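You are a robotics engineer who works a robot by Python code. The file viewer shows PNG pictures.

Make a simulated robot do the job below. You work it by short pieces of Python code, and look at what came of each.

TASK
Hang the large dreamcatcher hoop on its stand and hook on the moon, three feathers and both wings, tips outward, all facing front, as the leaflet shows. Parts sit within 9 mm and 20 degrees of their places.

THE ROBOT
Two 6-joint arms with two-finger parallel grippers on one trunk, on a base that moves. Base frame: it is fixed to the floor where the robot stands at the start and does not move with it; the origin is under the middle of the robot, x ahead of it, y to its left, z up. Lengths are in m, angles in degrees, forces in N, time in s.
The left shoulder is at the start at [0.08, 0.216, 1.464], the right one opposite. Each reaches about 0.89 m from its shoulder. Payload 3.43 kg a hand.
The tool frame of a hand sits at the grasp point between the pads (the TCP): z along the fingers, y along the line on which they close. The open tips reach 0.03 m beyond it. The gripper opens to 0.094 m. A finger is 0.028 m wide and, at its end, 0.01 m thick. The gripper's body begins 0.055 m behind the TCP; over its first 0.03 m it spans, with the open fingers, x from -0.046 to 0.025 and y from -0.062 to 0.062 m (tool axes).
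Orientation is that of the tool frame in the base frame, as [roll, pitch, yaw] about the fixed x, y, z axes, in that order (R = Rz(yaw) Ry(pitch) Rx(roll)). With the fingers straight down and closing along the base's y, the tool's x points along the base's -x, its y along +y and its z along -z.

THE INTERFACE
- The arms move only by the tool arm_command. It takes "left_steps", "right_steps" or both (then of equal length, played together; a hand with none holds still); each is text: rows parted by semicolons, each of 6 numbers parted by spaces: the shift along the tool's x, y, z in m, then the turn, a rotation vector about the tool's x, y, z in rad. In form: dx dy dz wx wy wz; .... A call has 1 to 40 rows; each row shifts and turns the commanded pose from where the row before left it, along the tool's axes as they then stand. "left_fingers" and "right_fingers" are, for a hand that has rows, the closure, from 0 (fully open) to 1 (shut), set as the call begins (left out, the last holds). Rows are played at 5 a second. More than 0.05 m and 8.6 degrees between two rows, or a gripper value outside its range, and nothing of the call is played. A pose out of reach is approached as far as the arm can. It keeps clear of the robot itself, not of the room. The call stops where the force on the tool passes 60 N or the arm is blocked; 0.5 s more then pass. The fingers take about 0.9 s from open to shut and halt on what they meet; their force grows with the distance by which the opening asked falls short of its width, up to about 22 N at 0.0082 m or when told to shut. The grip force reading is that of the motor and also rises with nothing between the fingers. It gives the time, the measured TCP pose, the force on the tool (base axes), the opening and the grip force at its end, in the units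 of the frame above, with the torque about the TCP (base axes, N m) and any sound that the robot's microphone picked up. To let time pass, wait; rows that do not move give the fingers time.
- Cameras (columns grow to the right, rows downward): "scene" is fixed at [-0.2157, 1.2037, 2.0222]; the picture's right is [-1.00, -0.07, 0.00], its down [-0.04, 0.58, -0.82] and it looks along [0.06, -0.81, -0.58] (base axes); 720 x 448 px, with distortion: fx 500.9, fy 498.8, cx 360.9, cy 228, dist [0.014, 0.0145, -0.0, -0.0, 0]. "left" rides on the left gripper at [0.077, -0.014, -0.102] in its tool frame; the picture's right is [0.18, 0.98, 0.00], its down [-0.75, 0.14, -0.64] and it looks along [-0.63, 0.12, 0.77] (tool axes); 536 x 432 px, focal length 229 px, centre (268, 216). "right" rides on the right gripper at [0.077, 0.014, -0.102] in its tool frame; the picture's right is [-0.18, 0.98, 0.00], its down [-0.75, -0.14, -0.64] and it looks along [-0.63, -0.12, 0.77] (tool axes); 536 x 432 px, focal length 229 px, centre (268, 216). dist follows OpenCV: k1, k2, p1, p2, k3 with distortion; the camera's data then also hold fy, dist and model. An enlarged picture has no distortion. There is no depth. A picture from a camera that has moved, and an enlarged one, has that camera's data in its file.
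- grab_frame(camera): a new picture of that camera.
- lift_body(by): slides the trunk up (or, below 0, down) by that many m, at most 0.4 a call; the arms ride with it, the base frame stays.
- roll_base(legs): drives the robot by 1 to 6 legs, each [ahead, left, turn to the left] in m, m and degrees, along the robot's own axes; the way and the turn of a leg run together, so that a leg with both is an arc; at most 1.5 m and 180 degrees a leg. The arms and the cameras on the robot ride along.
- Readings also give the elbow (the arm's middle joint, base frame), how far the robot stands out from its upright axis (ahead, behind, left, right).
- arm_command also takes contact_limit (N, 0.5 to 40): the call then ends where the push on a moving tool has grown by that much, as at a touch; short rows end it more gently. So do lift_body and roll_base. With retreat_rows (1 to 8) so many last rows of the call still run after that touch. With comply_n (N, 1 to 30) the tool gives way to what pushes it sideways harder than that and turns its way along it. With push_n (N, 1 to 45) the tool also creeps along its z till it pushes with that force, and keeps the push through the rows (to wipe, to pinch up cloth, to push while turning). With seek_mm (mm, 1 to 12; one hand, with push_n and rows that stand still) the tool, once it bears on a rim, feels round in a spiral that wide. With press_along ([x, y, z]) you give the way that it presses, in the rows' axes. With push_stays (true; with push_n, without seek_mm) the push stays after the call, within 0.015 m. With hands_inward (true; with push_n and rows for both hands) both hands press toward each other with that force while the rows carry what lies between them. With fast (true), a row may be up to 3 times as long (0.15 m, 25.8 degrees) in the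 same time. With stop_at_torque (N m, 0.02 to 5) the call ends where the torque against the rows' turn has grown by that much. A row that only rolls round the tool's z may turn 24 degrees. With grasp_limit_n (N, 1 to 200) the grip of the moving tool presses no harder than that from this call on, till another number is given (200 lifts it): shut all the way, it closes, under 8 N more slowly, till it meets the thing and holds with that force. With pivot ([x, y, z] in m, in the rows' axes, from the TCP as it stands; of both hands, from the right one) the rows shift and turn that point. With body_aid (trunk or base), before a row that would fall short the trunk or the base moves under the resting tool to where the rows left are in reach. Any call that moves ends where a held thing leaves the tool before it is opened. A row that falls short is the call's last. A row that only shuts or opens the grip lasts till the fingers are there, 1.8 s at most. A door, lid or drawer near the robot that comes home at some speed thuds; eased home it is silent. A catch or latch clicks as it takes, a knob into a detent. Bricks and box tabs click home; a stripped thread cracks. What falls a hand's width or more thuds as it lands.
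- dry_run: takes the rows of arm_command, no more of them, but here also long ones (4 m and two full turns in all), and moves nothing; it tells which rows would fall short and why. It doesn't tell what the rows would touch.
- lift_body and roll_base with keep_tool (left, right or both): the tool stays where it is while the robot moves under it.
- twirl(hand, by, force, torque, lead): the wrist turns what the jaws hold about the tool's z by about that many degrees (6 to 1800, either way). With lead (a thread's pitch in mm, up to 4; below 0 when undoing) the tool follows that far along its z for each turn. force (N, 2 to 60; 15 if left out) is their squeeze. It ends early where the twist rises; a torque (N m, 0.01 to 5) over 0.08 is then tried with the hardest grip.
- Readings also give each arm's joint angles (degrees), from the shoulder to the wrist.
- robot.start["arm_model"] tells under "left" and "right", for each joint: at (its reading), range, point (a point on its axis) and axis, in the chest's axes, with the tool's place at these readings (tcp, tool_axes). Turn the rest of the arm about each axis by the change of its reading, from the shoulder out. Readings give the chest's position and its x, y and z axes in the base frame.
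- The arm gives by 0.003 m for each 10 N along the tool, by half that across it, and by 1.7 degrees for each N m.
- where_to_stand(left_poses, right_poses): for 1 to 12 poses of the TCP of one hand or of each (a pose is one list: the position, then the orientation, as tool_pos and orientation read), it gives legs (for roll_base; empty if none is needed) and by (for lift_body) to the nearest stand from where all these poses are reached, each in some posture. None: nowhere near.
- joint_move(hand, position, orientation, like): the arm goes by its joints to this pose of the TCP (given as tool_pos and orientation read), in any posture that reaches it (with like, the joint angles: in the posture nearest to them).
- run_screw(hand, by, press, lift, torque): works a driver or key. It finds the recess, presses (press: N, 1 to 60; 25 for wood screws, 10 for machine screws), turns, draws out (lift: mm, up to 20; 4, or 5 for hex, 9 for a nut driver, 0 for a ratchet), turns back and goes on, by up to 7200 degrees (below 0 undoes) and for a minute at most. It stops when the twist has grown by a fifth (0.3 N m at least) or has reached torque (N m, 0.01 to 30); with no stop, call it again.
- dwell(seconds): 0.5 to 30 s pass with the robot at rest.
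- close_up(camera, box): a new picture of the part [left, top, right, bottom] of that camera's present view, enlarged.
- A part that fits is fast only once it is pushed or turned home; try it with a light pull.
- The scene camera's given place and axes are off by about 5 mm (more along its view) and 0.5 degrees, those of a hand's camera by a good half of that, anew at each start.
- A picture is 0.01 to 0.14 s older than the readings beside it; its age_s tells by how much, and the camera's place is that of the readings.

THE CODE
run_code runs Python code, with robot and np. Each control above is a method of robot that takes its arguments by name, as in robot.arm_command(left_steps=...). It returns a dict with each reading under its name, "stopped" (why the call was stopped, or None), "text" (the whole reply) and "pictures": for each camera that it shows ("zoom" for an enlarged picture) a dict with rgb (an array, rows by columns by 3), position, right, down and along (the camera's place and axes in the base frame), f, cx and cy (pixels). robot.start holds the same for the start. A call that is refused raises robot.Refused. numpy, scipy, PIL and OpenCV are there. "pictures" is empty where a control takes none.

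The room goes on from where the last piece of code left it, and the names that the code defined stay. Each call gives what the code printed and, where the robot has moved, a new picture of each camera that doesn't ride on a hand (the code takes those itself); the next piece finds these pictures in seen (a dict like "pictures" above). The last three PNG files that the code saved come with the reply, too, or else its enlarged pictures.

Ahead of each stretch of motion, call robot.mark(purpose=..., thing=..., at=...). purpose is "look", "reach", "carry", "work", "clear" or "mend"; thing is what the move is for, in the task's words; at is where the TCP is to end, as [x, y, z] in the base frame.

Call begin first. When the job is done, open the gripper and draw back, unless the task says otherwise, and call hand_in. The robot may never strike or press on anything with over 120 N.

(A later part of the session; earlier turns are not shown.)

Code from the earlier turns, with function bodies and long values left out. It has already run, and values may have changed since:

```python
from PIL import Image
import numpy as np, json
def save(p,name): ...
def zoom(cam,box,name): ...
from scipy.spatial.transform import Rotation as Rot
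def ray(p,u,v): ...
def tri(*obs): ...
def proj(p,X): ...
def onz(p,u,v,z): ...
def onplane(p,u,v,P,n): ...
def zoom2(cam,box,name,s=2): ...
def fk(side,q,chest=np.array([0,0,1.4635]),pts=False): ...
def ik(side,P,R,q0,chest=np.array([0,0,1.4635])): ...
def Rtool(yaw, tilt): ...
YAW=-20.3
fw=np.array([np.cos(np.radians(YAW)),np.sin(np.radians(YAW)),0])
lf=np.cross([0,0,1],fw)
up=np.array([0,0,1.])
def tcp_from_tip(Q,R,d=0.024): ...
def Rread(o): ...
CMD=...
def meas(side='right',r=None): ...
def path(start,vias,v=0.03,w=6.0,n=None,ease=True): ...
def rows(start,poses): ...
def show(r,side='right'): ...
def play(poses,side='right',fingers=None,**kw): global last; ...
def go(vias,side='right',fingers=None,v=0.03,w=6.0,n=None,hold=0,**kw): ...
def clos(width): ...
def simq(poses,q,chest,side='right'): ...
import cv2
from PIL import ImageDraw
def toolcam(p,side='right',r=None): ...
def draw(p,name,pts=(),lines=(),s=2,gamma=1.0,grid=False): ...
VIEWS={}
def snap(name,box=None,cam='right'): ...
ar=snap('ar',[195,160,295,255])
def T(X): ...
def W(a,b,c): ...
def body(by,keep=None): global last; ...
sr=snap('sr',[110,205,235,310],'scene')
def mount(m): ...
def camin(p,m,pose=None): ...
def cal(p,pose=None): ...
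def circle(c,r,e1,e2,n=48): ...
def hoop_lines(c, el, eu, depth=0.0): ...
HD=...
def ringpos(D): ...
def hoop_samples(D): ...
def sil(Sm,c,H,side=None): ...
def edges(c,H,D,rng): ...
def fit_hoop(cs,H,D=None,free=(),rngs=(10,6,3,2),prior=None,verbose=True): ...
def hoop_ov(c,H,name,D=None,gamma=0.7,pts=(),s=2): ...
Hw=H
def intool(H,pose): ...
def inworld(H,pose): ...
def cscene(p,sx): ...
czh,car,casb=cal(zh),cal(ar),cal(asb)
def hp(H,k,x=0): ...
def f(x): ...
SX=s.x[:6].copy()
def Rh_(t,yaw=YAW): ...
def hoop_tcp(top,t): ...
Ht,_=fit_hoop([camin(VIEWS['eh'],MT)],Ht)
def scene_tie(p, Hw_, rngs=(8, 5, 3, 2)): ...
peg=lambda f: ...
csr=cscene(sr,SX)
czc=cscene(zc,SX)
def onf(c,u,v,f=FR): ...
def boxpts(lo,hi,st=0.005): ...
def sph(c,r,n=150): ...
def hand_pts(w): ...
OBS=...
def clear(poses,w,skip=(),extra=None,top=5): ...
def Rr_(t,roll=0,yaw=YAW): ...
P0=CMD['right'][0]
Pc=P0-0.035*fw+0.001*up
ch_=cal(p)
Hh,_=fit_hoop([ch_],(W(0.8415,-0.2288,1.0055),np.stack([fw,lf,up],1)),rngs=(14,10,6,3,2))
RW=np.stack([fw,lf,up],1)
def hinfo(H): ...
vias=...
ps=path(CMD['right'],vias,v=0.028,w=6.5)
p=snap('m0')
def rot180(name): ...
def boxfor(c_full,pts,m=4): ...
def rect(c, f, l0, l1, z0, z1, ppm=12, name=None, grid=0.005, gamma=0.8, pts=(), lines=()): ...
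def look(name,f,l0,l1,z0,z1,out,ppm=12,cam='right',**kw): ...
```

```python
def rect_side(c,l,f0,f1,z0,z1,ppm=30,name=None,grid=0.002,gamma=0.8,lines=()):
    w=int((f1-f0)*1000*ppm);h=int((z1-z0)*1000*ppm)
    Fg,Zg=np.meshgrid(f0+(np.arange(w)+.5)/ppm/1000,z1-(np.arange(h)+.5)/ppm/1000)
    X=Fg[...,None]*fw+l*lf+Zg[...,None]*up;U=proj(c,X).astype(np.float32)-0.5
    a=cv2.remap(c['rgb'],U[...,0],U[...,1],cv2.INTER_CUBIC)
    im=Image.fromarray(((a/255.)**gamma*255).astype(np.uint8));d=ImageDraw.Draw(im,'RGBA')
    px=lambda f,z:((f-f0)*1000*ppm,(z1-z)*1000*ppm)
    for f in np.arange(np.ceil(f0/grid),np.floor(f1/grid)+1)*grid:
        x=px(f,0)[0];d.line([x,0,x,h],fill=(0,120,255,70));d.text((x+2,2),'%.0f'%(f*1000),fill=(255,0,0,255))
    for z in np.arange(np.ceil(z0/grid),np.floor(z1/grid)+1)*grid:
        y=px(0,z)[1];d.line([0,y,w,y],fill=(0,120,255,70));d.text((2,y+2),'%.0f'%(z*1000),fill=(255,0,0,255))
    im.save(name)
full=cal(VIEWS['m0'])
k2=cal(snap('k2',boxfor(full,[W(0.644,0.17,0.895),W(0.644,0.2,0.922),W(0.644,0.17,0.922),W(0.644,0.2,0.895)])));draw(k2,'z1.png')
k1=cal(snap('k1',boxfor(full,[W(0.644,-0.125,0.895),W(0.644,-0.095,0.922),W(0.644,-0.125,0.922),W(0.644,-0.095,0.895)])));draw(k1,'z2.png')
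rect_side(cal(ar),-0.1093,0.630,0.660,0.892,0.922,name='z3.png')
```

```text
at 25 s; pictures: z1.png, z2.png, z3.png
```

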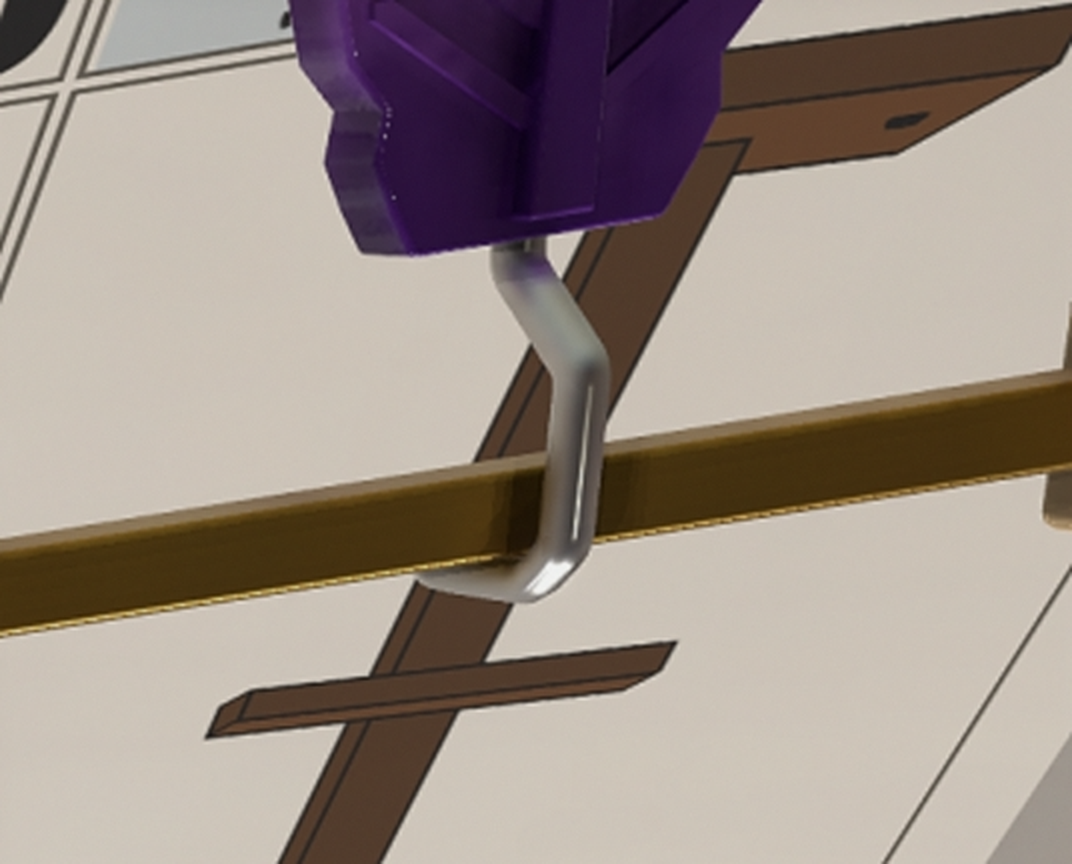

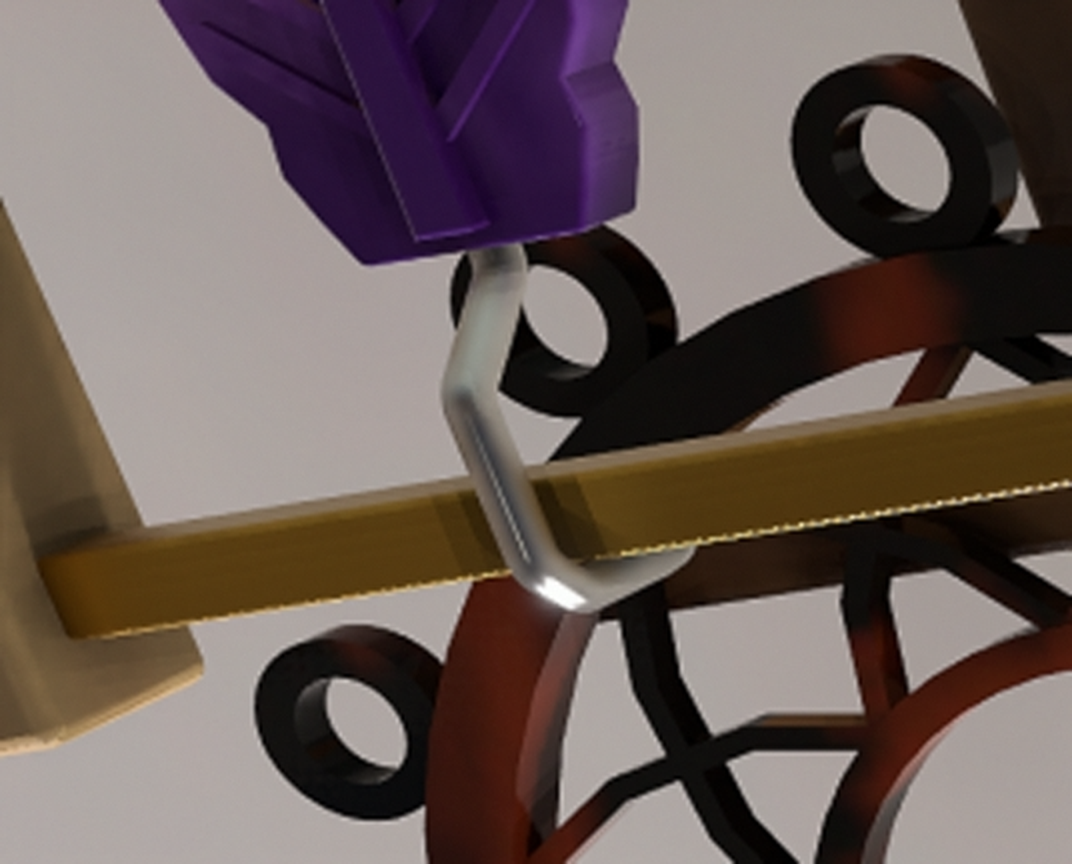

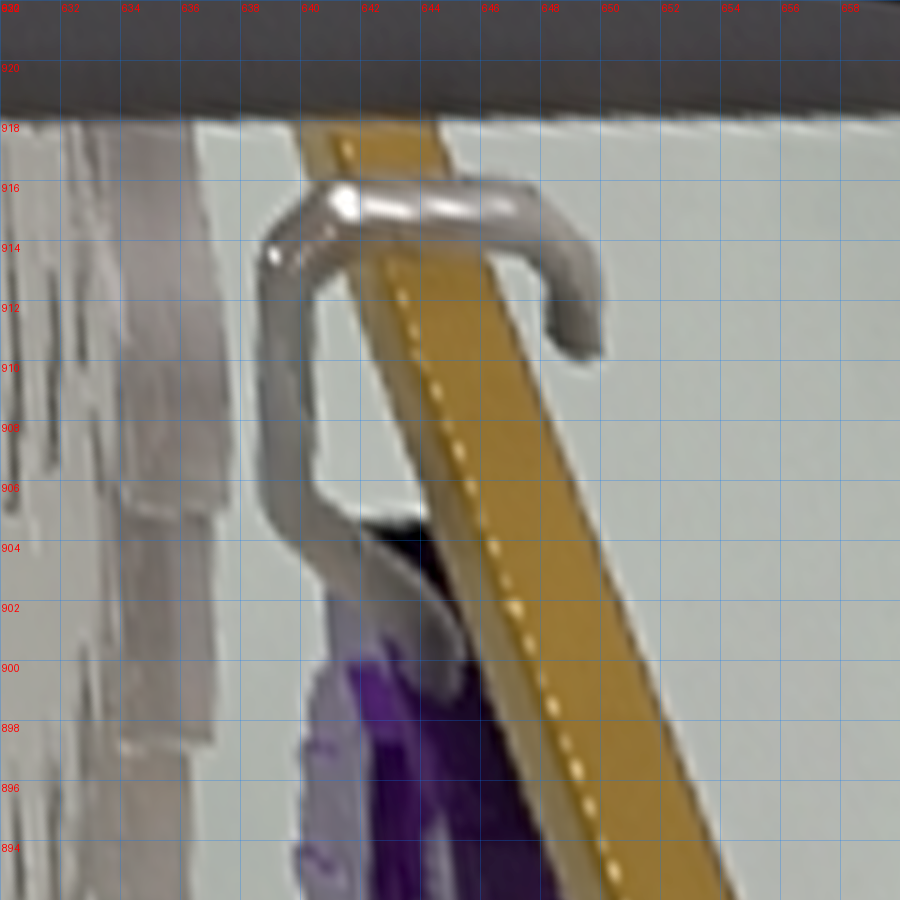

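```python
def strip(items,name):
    ims=[Image.open(n) for n in items];w=sum(i.width for i in ims);h=max(i.height for i in ims);o=Image.new('RGB',(w,h));x=0
    for i in ims:o.paste(i,(x,0));x+=i.width
    o.save(name)
import os
os.makedirs('/tmp/t',exist_ok=True)
fs=0.6395
rect(csr,fs,0.175,0.195,0.895,0.92,20,'/tmp/t/a.png',grid=0.002);rect(csr,fs,-0.12,-0.10,0.895,0.92,20,'/tmp/t/b.png',grid=0.002);rect(czc,fs,-0.12,-0.10,0.895,0.92,20,'/tmp/t/c.png',grid=0.002)
strip(['/tmp/t/a.png','/tmp/t/b.png','/tmp/t/c.png'],'z1.png')
rect(k2,fs,0.175,0.195,0.895,0.92,20,'/tmp/t/a.png',grid=0.002);rect(k1,fs,-0.12,-0.10,0.895,0.92,20,'/tmp/t/b.png',grid=0.002)
strip(['/tmp/t/a.png','/tmp/t/b.png'],'z2.png')
print(T(k1['position']))
```

```text
[0.4454 0.0508 0.8724]
at 25 s; pictures: a.png, b.png, z2.png
```

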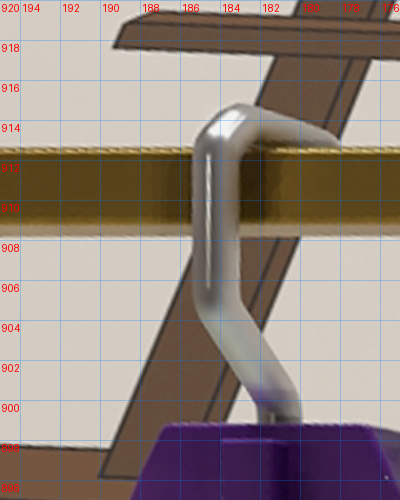

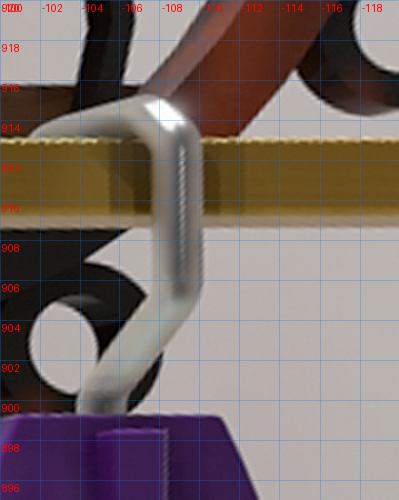

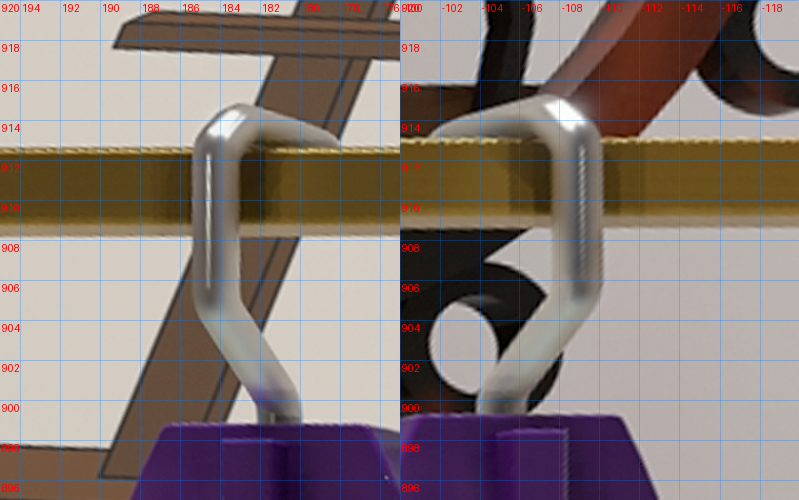

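```python
rect(csr,fs,0.175,0.195,0.895,0.92,20,'/tmp/t/a.bmp',grid=0.002);rect(csr,fs,-0.12,-0.10,0.895,0.92,20,'/tmp/t/b.bmp',grid=0.002);rect(czc,fs,-0.12,-0.10,0.895,0.92,20,'/tmp/t/c.bmp',grid=0.002)
strip(['/tmp/t/a.bmp','/tmp/t/b.bmp','/tmp/t/c.bmp'],'z1.png')
```

```text
at 25 s; pictures: z1.png
```

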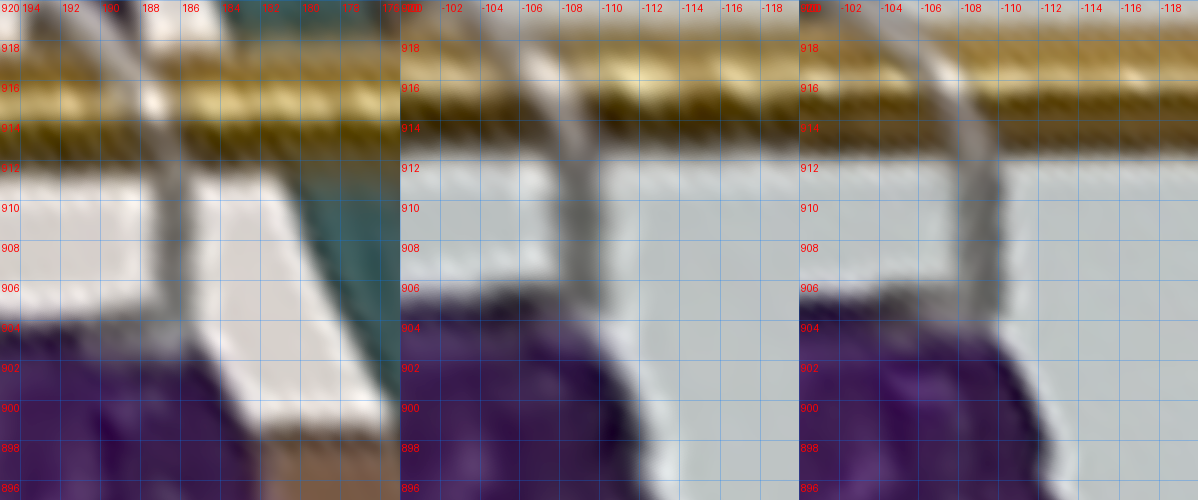

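```python
HOBS=[(VIEWS['sep'],inworld(Ht,VIEWS['sep']['cmd'])),(VIEWS['sfp'],inworld(Ht,VIEWS['sfp']['cmd'])),(VIEWS['sc'],Hw),(VIEWS['shp'],Hh),(sr,Hw)]
for p,H in HOBS:
    c=scene_tie(p,H);H2,_=fit_hoop([c],H,rngs=(3,2,2));print('  along',((H2[0]-H[0])@c['along']*1000).round(1),np.degrees(Rot.from_matrix(RW.T@H2[1]@H[1].T@RW).as_rotvec()).round(2))
# stand screws and post from view e
ce0=cal(VIEWS['e'])
for a,b in(((861,66),(289,233)),((816,280),(603,640))):print(T(tri((ce0,a[0]/2,a[1]/2),(casb,b[0]/2,b[1]/2))[0]))
cm0=cal(VIEWS['m0'])
full=cm0
kk=cal(snap('k3',[0,30,90,100]));draw(kk,'z1.png')
kh=cal(snap('kh',[100,175,200,265]));Hk,_=fit_hoop([kh],Hh,rngs=(10,6,3,2));hinfo(Hk);hoop_ov(kh,Hk,'z2.png')
```

```text
tie [-0.96 -0.3   0.32] 334 306
n 332 inl 314 med 0.24
  along -5.8 [-0.06 -0.14  0.16]
tie [-0.55 -0.05  0.02] 354 289
n 353 inl 335 med 0.24
  along -4.0 [0.15 0.29 0.08]
tie [-0.51 -0.38  0.48] 151 134
n 151 inl 138 med 0.22
  along -4.0 [-0.02  0.06 -0.03]
tie [-0.99  0.42 -0.68] 359 295
n 363 inl 332 med 0.24
  along -6.4 [0.21 0.04 0.02]
tie [-0.35 -0.46  0.6 ] 211 184
n 212 inl 183 med 0.25
  along -7.6 [ 0.09  0.1  -0.09]
[ 0.8754 -0.2734  0.792 ]
[ 0.875  -0.1815  0.7921]
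n 360 inl 330 med 0.26
hoop [ 0.8433 -0.229   1.0034] rot(fw,lf,up) [-0.13  0.41  0.01] top [ 0.8438 -0.2288  1.0811]
at 25 s; pictures: z1.png, z2.png
```

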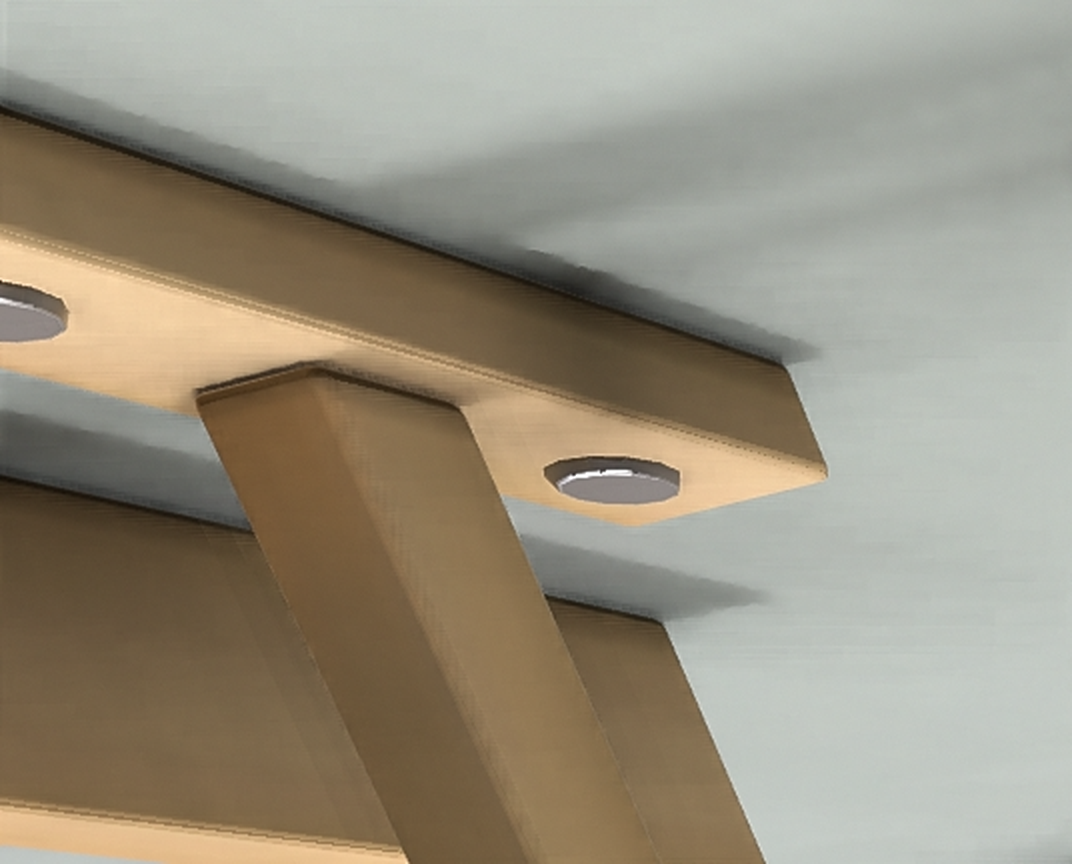

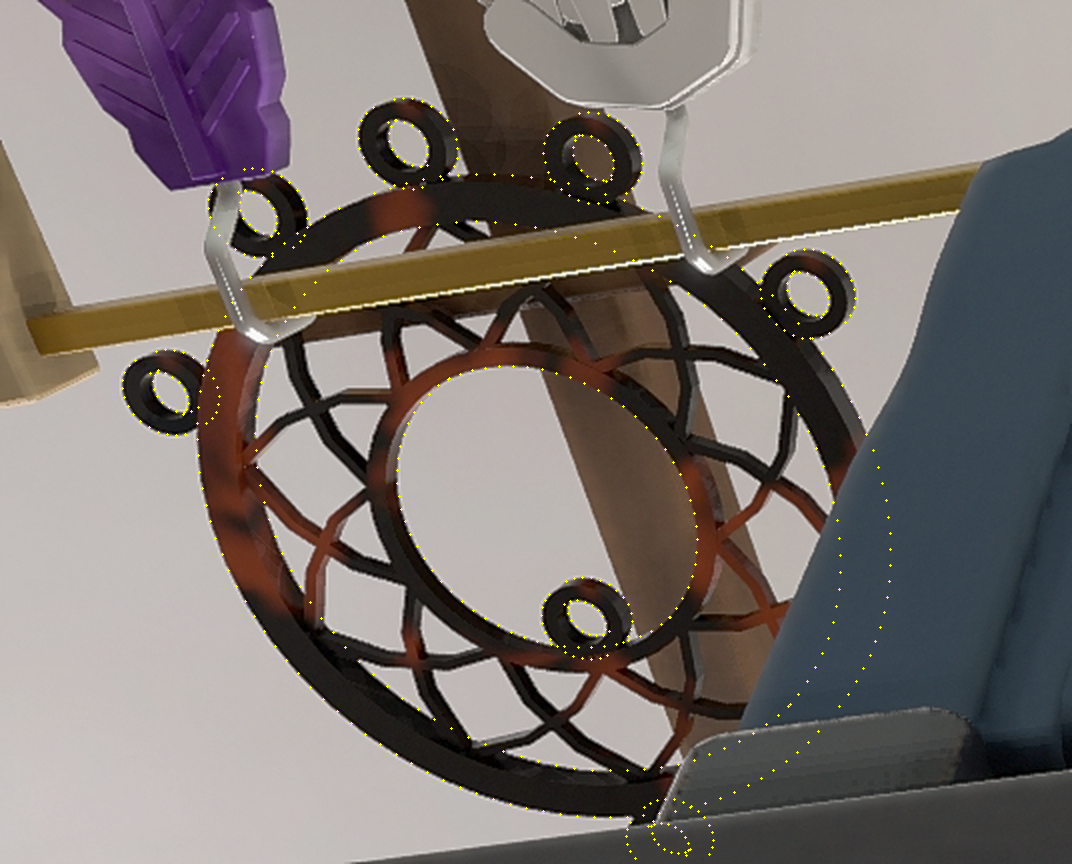

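```python
def Rg(t,phi=0,psi=0): return Rot.from_rotvec(up*np.radians(psi)).as_matrix()@Rot.from_rotvec(fw*np.radians(phi)).as_matrix()@Rtool(YAW,t)
FR=0.6455
Rm=Rg(25,-10.7)
e1=-lf*np.cos(np.radians(10.7))+up*np.sin(np.radians(10.7));e2=np.cross(e1,fw);e2*=np.sign(e2[2])
Mc=W(FR,0.0311,0.8868);cross=Mc-0.00345*e1-0.0014*e2
dep=(0.001+0.01015*np.tan(np.radians(25)))*np.cos(np.radians(25))
Pm=cross-(0.03-dep)*Rm[:,2];print(T(cross),T(Pm),dep)
vias=[(Pm-0.022*fw+0.004*up,Rm),(Pm,Rm)]
ps=path(CMD['right'],vias,v=0.012,w=4);clear(ps,0.032,skip=('moon',))
robot.mark(purpose='reach',thing='moon',at=Pm.tolist())
r=play(ps+[ps[-1]],fingers=clos(0.032))
def pads(w,pose=None):
    P,R=pose or CMD['right'];return [[P+R@np.array([x,s*w/2,z]) for x,z in((.014,0),(.014,.03),(-.014,.03),(-.014,0))] for s in(1,-1)]
cm=look('m1m',FR,0.005,0.065,0.865,0.922,'z1.png',ppm=15,lines=pads(0.032))
p=snap('sm1',[140,225,190,270],'scene');draw(cscene(p,SX),'z2.png',gamma=0.7)
```

```text
[0.6455 0.0342 0.8848] [0.623  0.0362 0.8951] 0.005195883143704749
clear: [(('fing', 'orange'), np.float64(0.0), 6), (('fing', 'teal'), np.float64(0.6), 6), (('fing', 'rail'), np.float64(1.9), 6), (('fing', 'w2'), np.float64(42.8), 6), (('fing', 'w1'), np.float64(43.9), 6)]
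t 26.8 stopped None | pos [0.5978, -0.1847, 0.8951] ori [-156.1, 63.0, -178.8] F [-0.3, -0.5, -0.4] w 0.0318 gf 0.1 
 q [-17.7, 1.5, 0.0, 100.2, -48.9, -55.4, 42.5] chest [-0.0003, -0.0007, 1.3135]
  * right joints allow a turn about the tool's z of: [130.0, -210.0]
 meas-cmd mm [ 0.9 -2.5  0. ] deg [ 0.09 -0.06 -0.04]
at 27 s; pictures: scene, z1.png, z2.png
```

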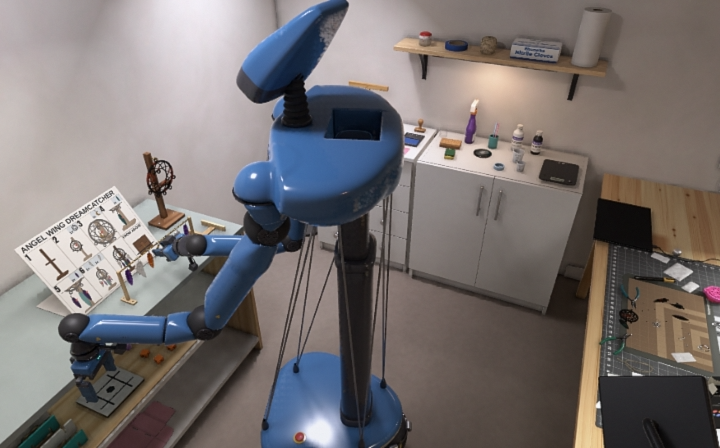

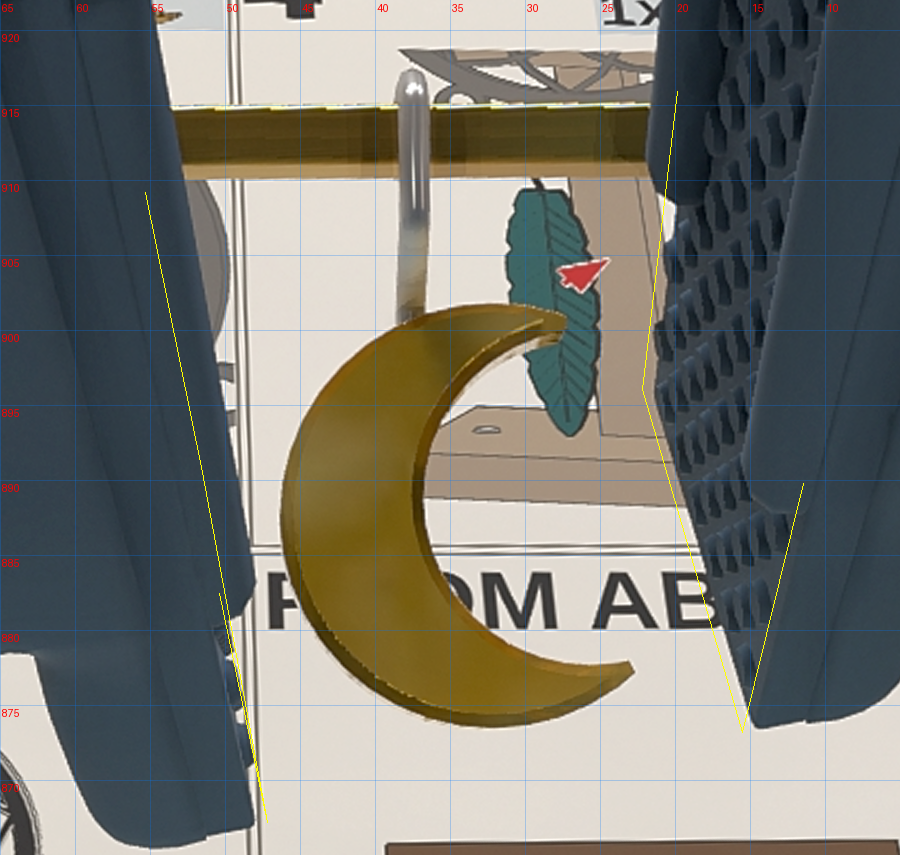

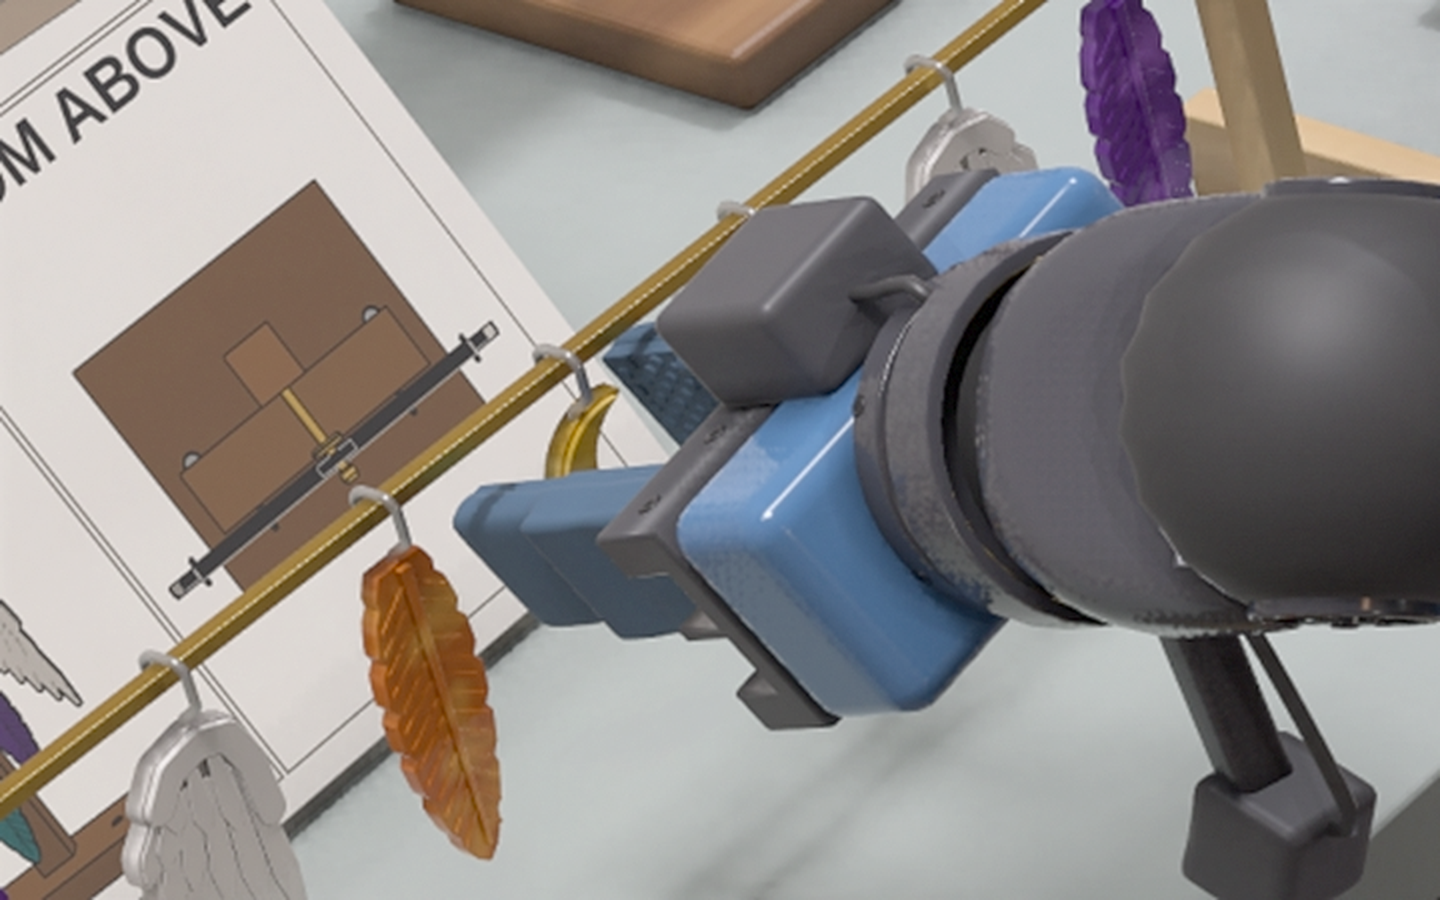

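```python
Pm2=Pm+0.001*lf+0.0006*up
r=play([(Pm2,Rm)]*5,fingers=1.0,grasp_limit_n=10)
cm2=look('m2m',FR,0.005,0.065,0.865,0.922,'z1.png',ppm=15,lines=pads(r['right_gripper_width']))
p=snap('sm2',[140,225,190,270],'scene');draw(cscene(p,SX),'z2.png',gamma=0.7)
```

```text
t 28.0 stopped None | pos [0.5971, -0.1821, 0.8956] ori [-156.1, 62.8, -178.8] F [0.3, 0.3, 0.3] w 0.0207 gf 8.6 
 q [-17.9, 1.7, 0.0, 100.0, -49.0, -55.7, 42.6] chest [-0.0003, -0.0006, 1.3135]
  * right joints allow a turn about the tool's z of: [130.0, -210.0]
 meas-cmd mm [-0.1 -0.8 -0.1] deg [ 0.08  0.14 -0.04]
at 28 s; pictures: scene, z1.png, z2.png
```

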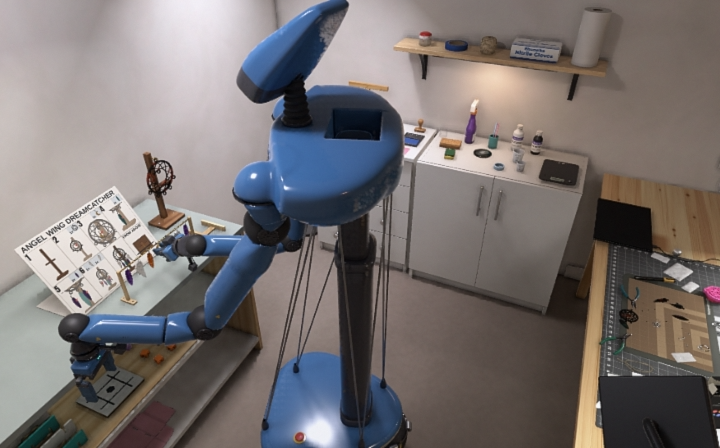

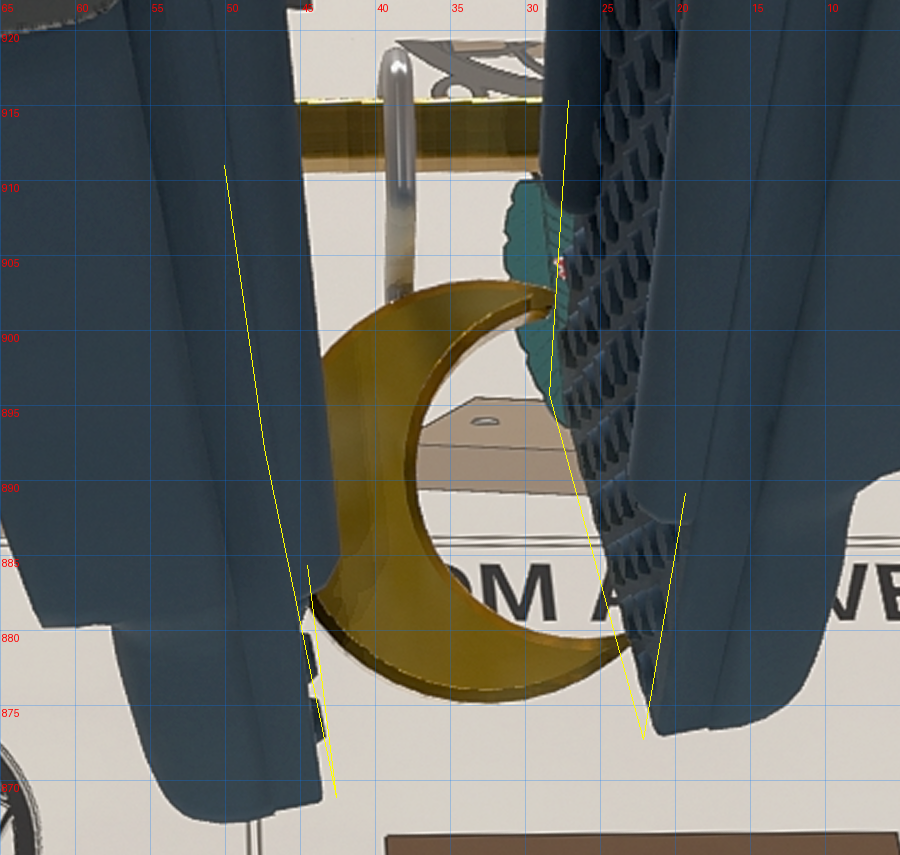

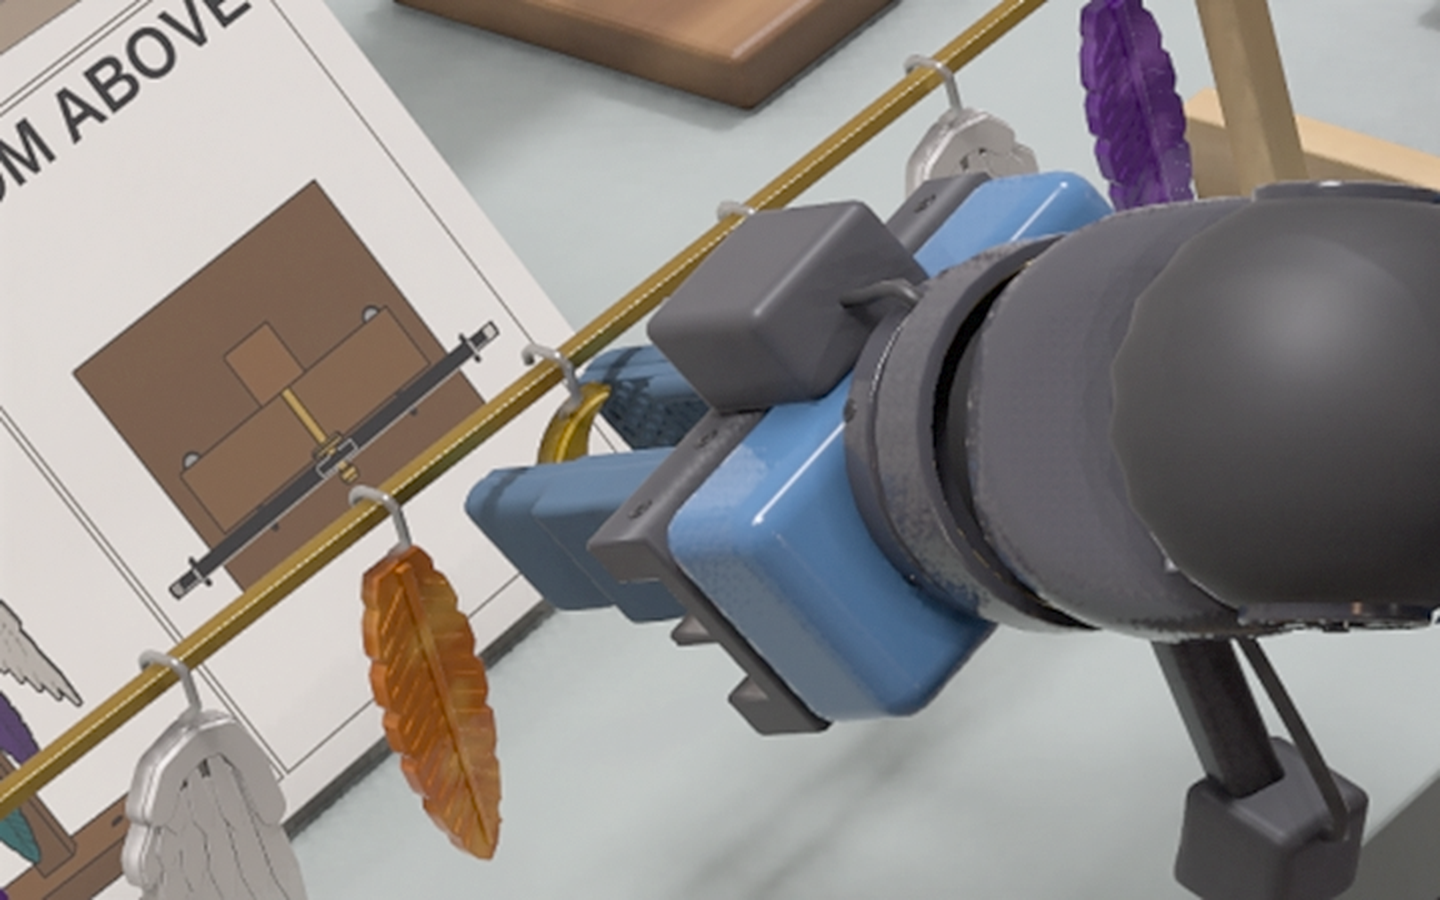

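```python
HK=np.array([(0,0,-15.5),(0,0,-14.5),(-5,0,-9.5),(-5,0,-1.7),(-3.2,0,0),(3,0,0),(4.8,0,-1.7),(4.8,0,-3.8)])/1000
def hook_pts(K,st=0.0005):
    o=[]
    for a,b in zip(HK[:-1],HK[1:]):o+=list(np.linspace(a,b,max(2,int(np.linalg.norm(b-a)/st))))
    return np.array(o)@K[1].T+K[0]
def hook_ov(c,K,name,s=2,gamma=0.8,H=None,crop=None,flip=False):
    a=c['rgb'].astype(float)/255;a=(a**gamma*255).astype(np.uint8);a=np.array(Image.fromarray(a).resize((a.shape[1]*s,a.shape[0]*s),Image.LANCZOS))
    m=np.zeros(a.shape[:2],np.uint8)
    for X in hook_pts(K,0.0003):
        U=proj(c,X+sph(np.zeros(3),0.001,60))*s;cv2.fillConvexPoly(m,cv2.convexHull((U*16-8).astype(np.int32)),255,shift=4)
    cs_,_=cv2.findContours(m,cv2.RETR_LIST,cv2.CHAIN_APPROX_NONE);a=np.ascontiguousarray(a)
    for k in cs_:
        for u,v in k[::4,0]:a[v,u]=(0,255,0);a[min(v+1,a.shape[0]-1),u]=(0,255,0)
    im=Image.fromarray(a)
    if H is not None:
        d=ImageDraw.Draw(im)
        for u,v in proj(c,sil(hoop_samples(HD),c,H)[0])*s:d.ellipse([u-1,v-1,u+1,v+1],fill=(255,255,0))
    if crop is not None:
        u,v=proj(c,K[0]-0.005*up)*s;im=im.crop((int(u-crop),int(v-crop),int(u+crop),int(v+crop)))
    if flip:im=im.rotate(180)
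    im.save(name)
def unrect(c,f,l,z,f2):
    o=np.array(c['position']);d=W(f,l,z)-o;return o+d*(f2-o@fw)/(d@fw)
def hook_from(c,f,l_shank,z_top,fk):
    a=unrect(c,f,l_shank,z_top-0.006,fk-0.005);b=unrect(c,f,l_shank,z_top,fk-0.0034)
    return (W(fk,a@lf,b[2]-0.001),RW.copy())
K=hook_from(cm2,FR,0.0384,0.9189,FR);print(T(K[0]),'rail top',T(unrect(cm2,FR,0.038,0.9154,FR-0.002)),T(cm2['position']))
full=cal(snap('_full'));ck=cal(snap('mk',boxfor(full,[K[0]+0.014*v for v in(up,-1.5*up,lf,-lf)])));hook_ov(ck,K,'z1.png',flip=True)
cs2=cscene(snap('smk',[150,232,180,255],'scene'),SX);hook_ov(cs2,K,'z2.png')
Kt=intool(K,CMD['right'])
```

```text
[0.6455 0.0387 0.9167] rail top [0.6435 0.0381 0.9148] [0.4977 0.0471 0.8686]
at 28 s; pictures: z1.png, z2.png
```

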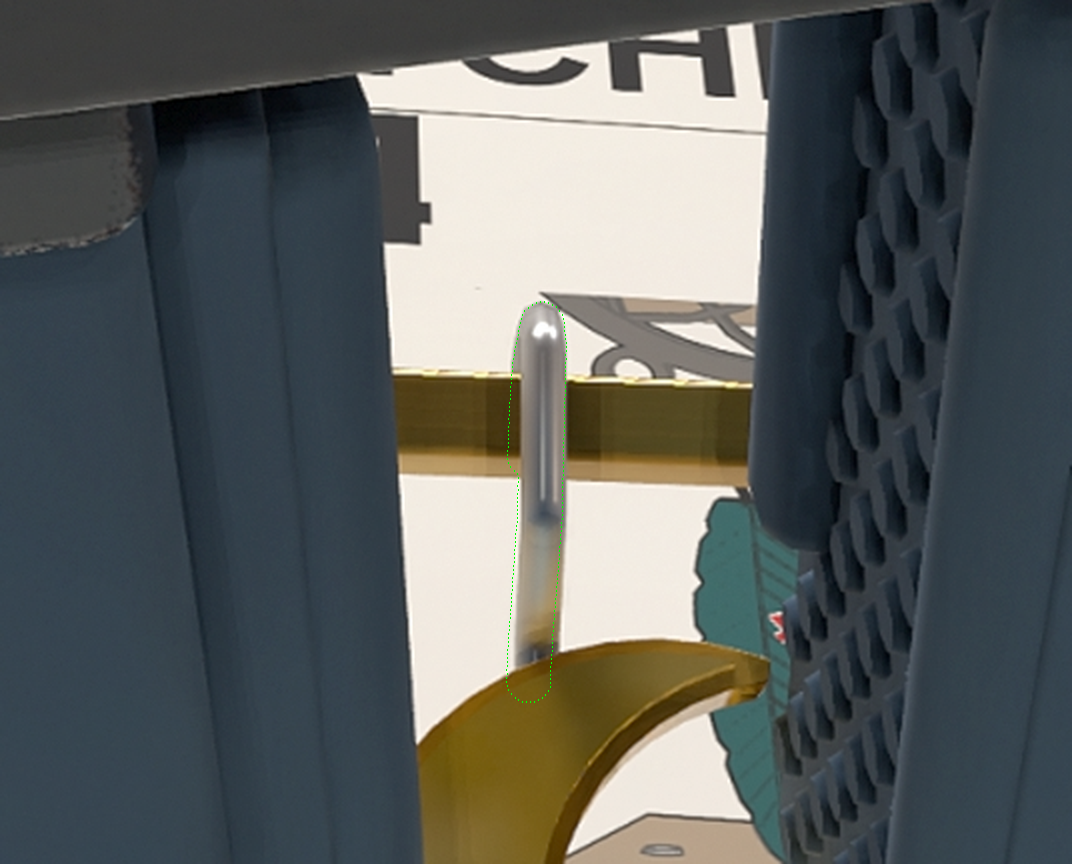

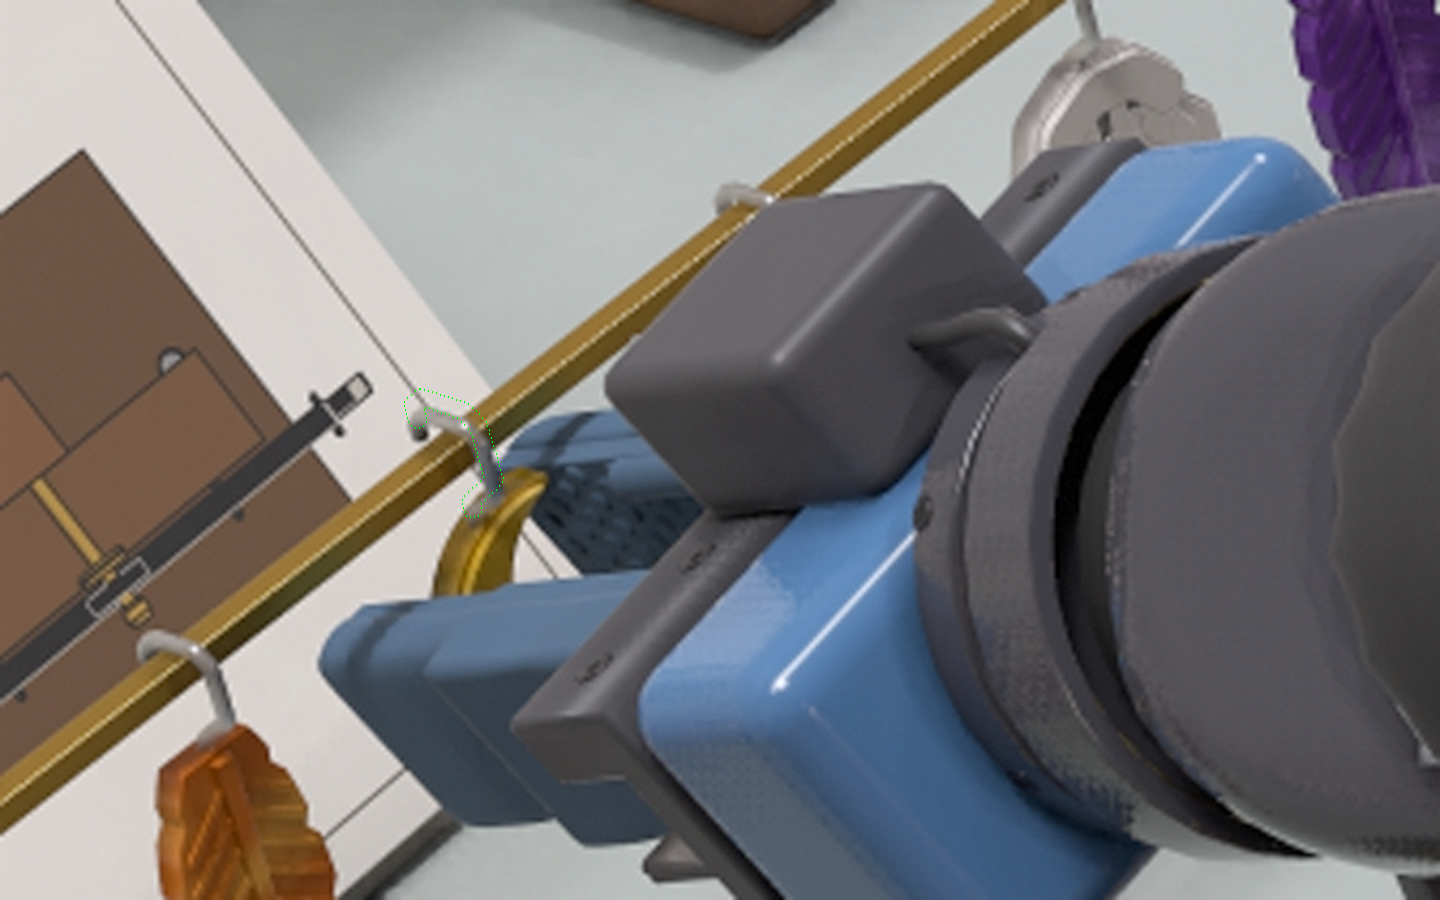

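```python
def tcp_for(Kt,Kw):
    R=Kw[1]@Kt[1].T;return Kw[0]-R@Kt[0],R
Hh=(W(0.8413,-0.2285,1.0042),RW.copy())
robot.mark(purpose='carry',thing='moon',at=tcp_for(Kt,(hp(Hh,'in')-0.002*up,RW))[0].tolist())
P=CMD['right'][0]
r=go([(P+0.0042*up-0.0007*fw,Rm)],n=2,hold=1)
K=inworld(Kt,CMD['right'])
cm3=look('m3m',FR,0.015,0.06,0.87,0.927,'z1.png',ppm=15,pts=[K[0]+K[1]@np.array([0.0048,0,-0.0048])])
cs2=cscene(snap('smk3',[150,232,180,255],'scene'),SX);hook_ov(cs2,K,'z2.png')
```

```text
t 28.9 stopped None | pos [0.5973, -0.181, 0.8998] ori [-156.1, 62.8, -178.9] F [-1.2, 1.1, -0.6] w 0.0207 gf 8.5 
 q [-18.1, 1.8, 0.0, 100.7, -48.7, -56.3, 42.0] chest [-0.0003, -0.0006, 1.3135]
  * right joints allow a turn about the tool's z of: [130.0, -210.0]
 meas-cmd mm [ 0.7  0.  -0.1] deg [ 0.08  0.14 -0.14]
at 29 s; pictures: scene, z1.png, z2.png
```

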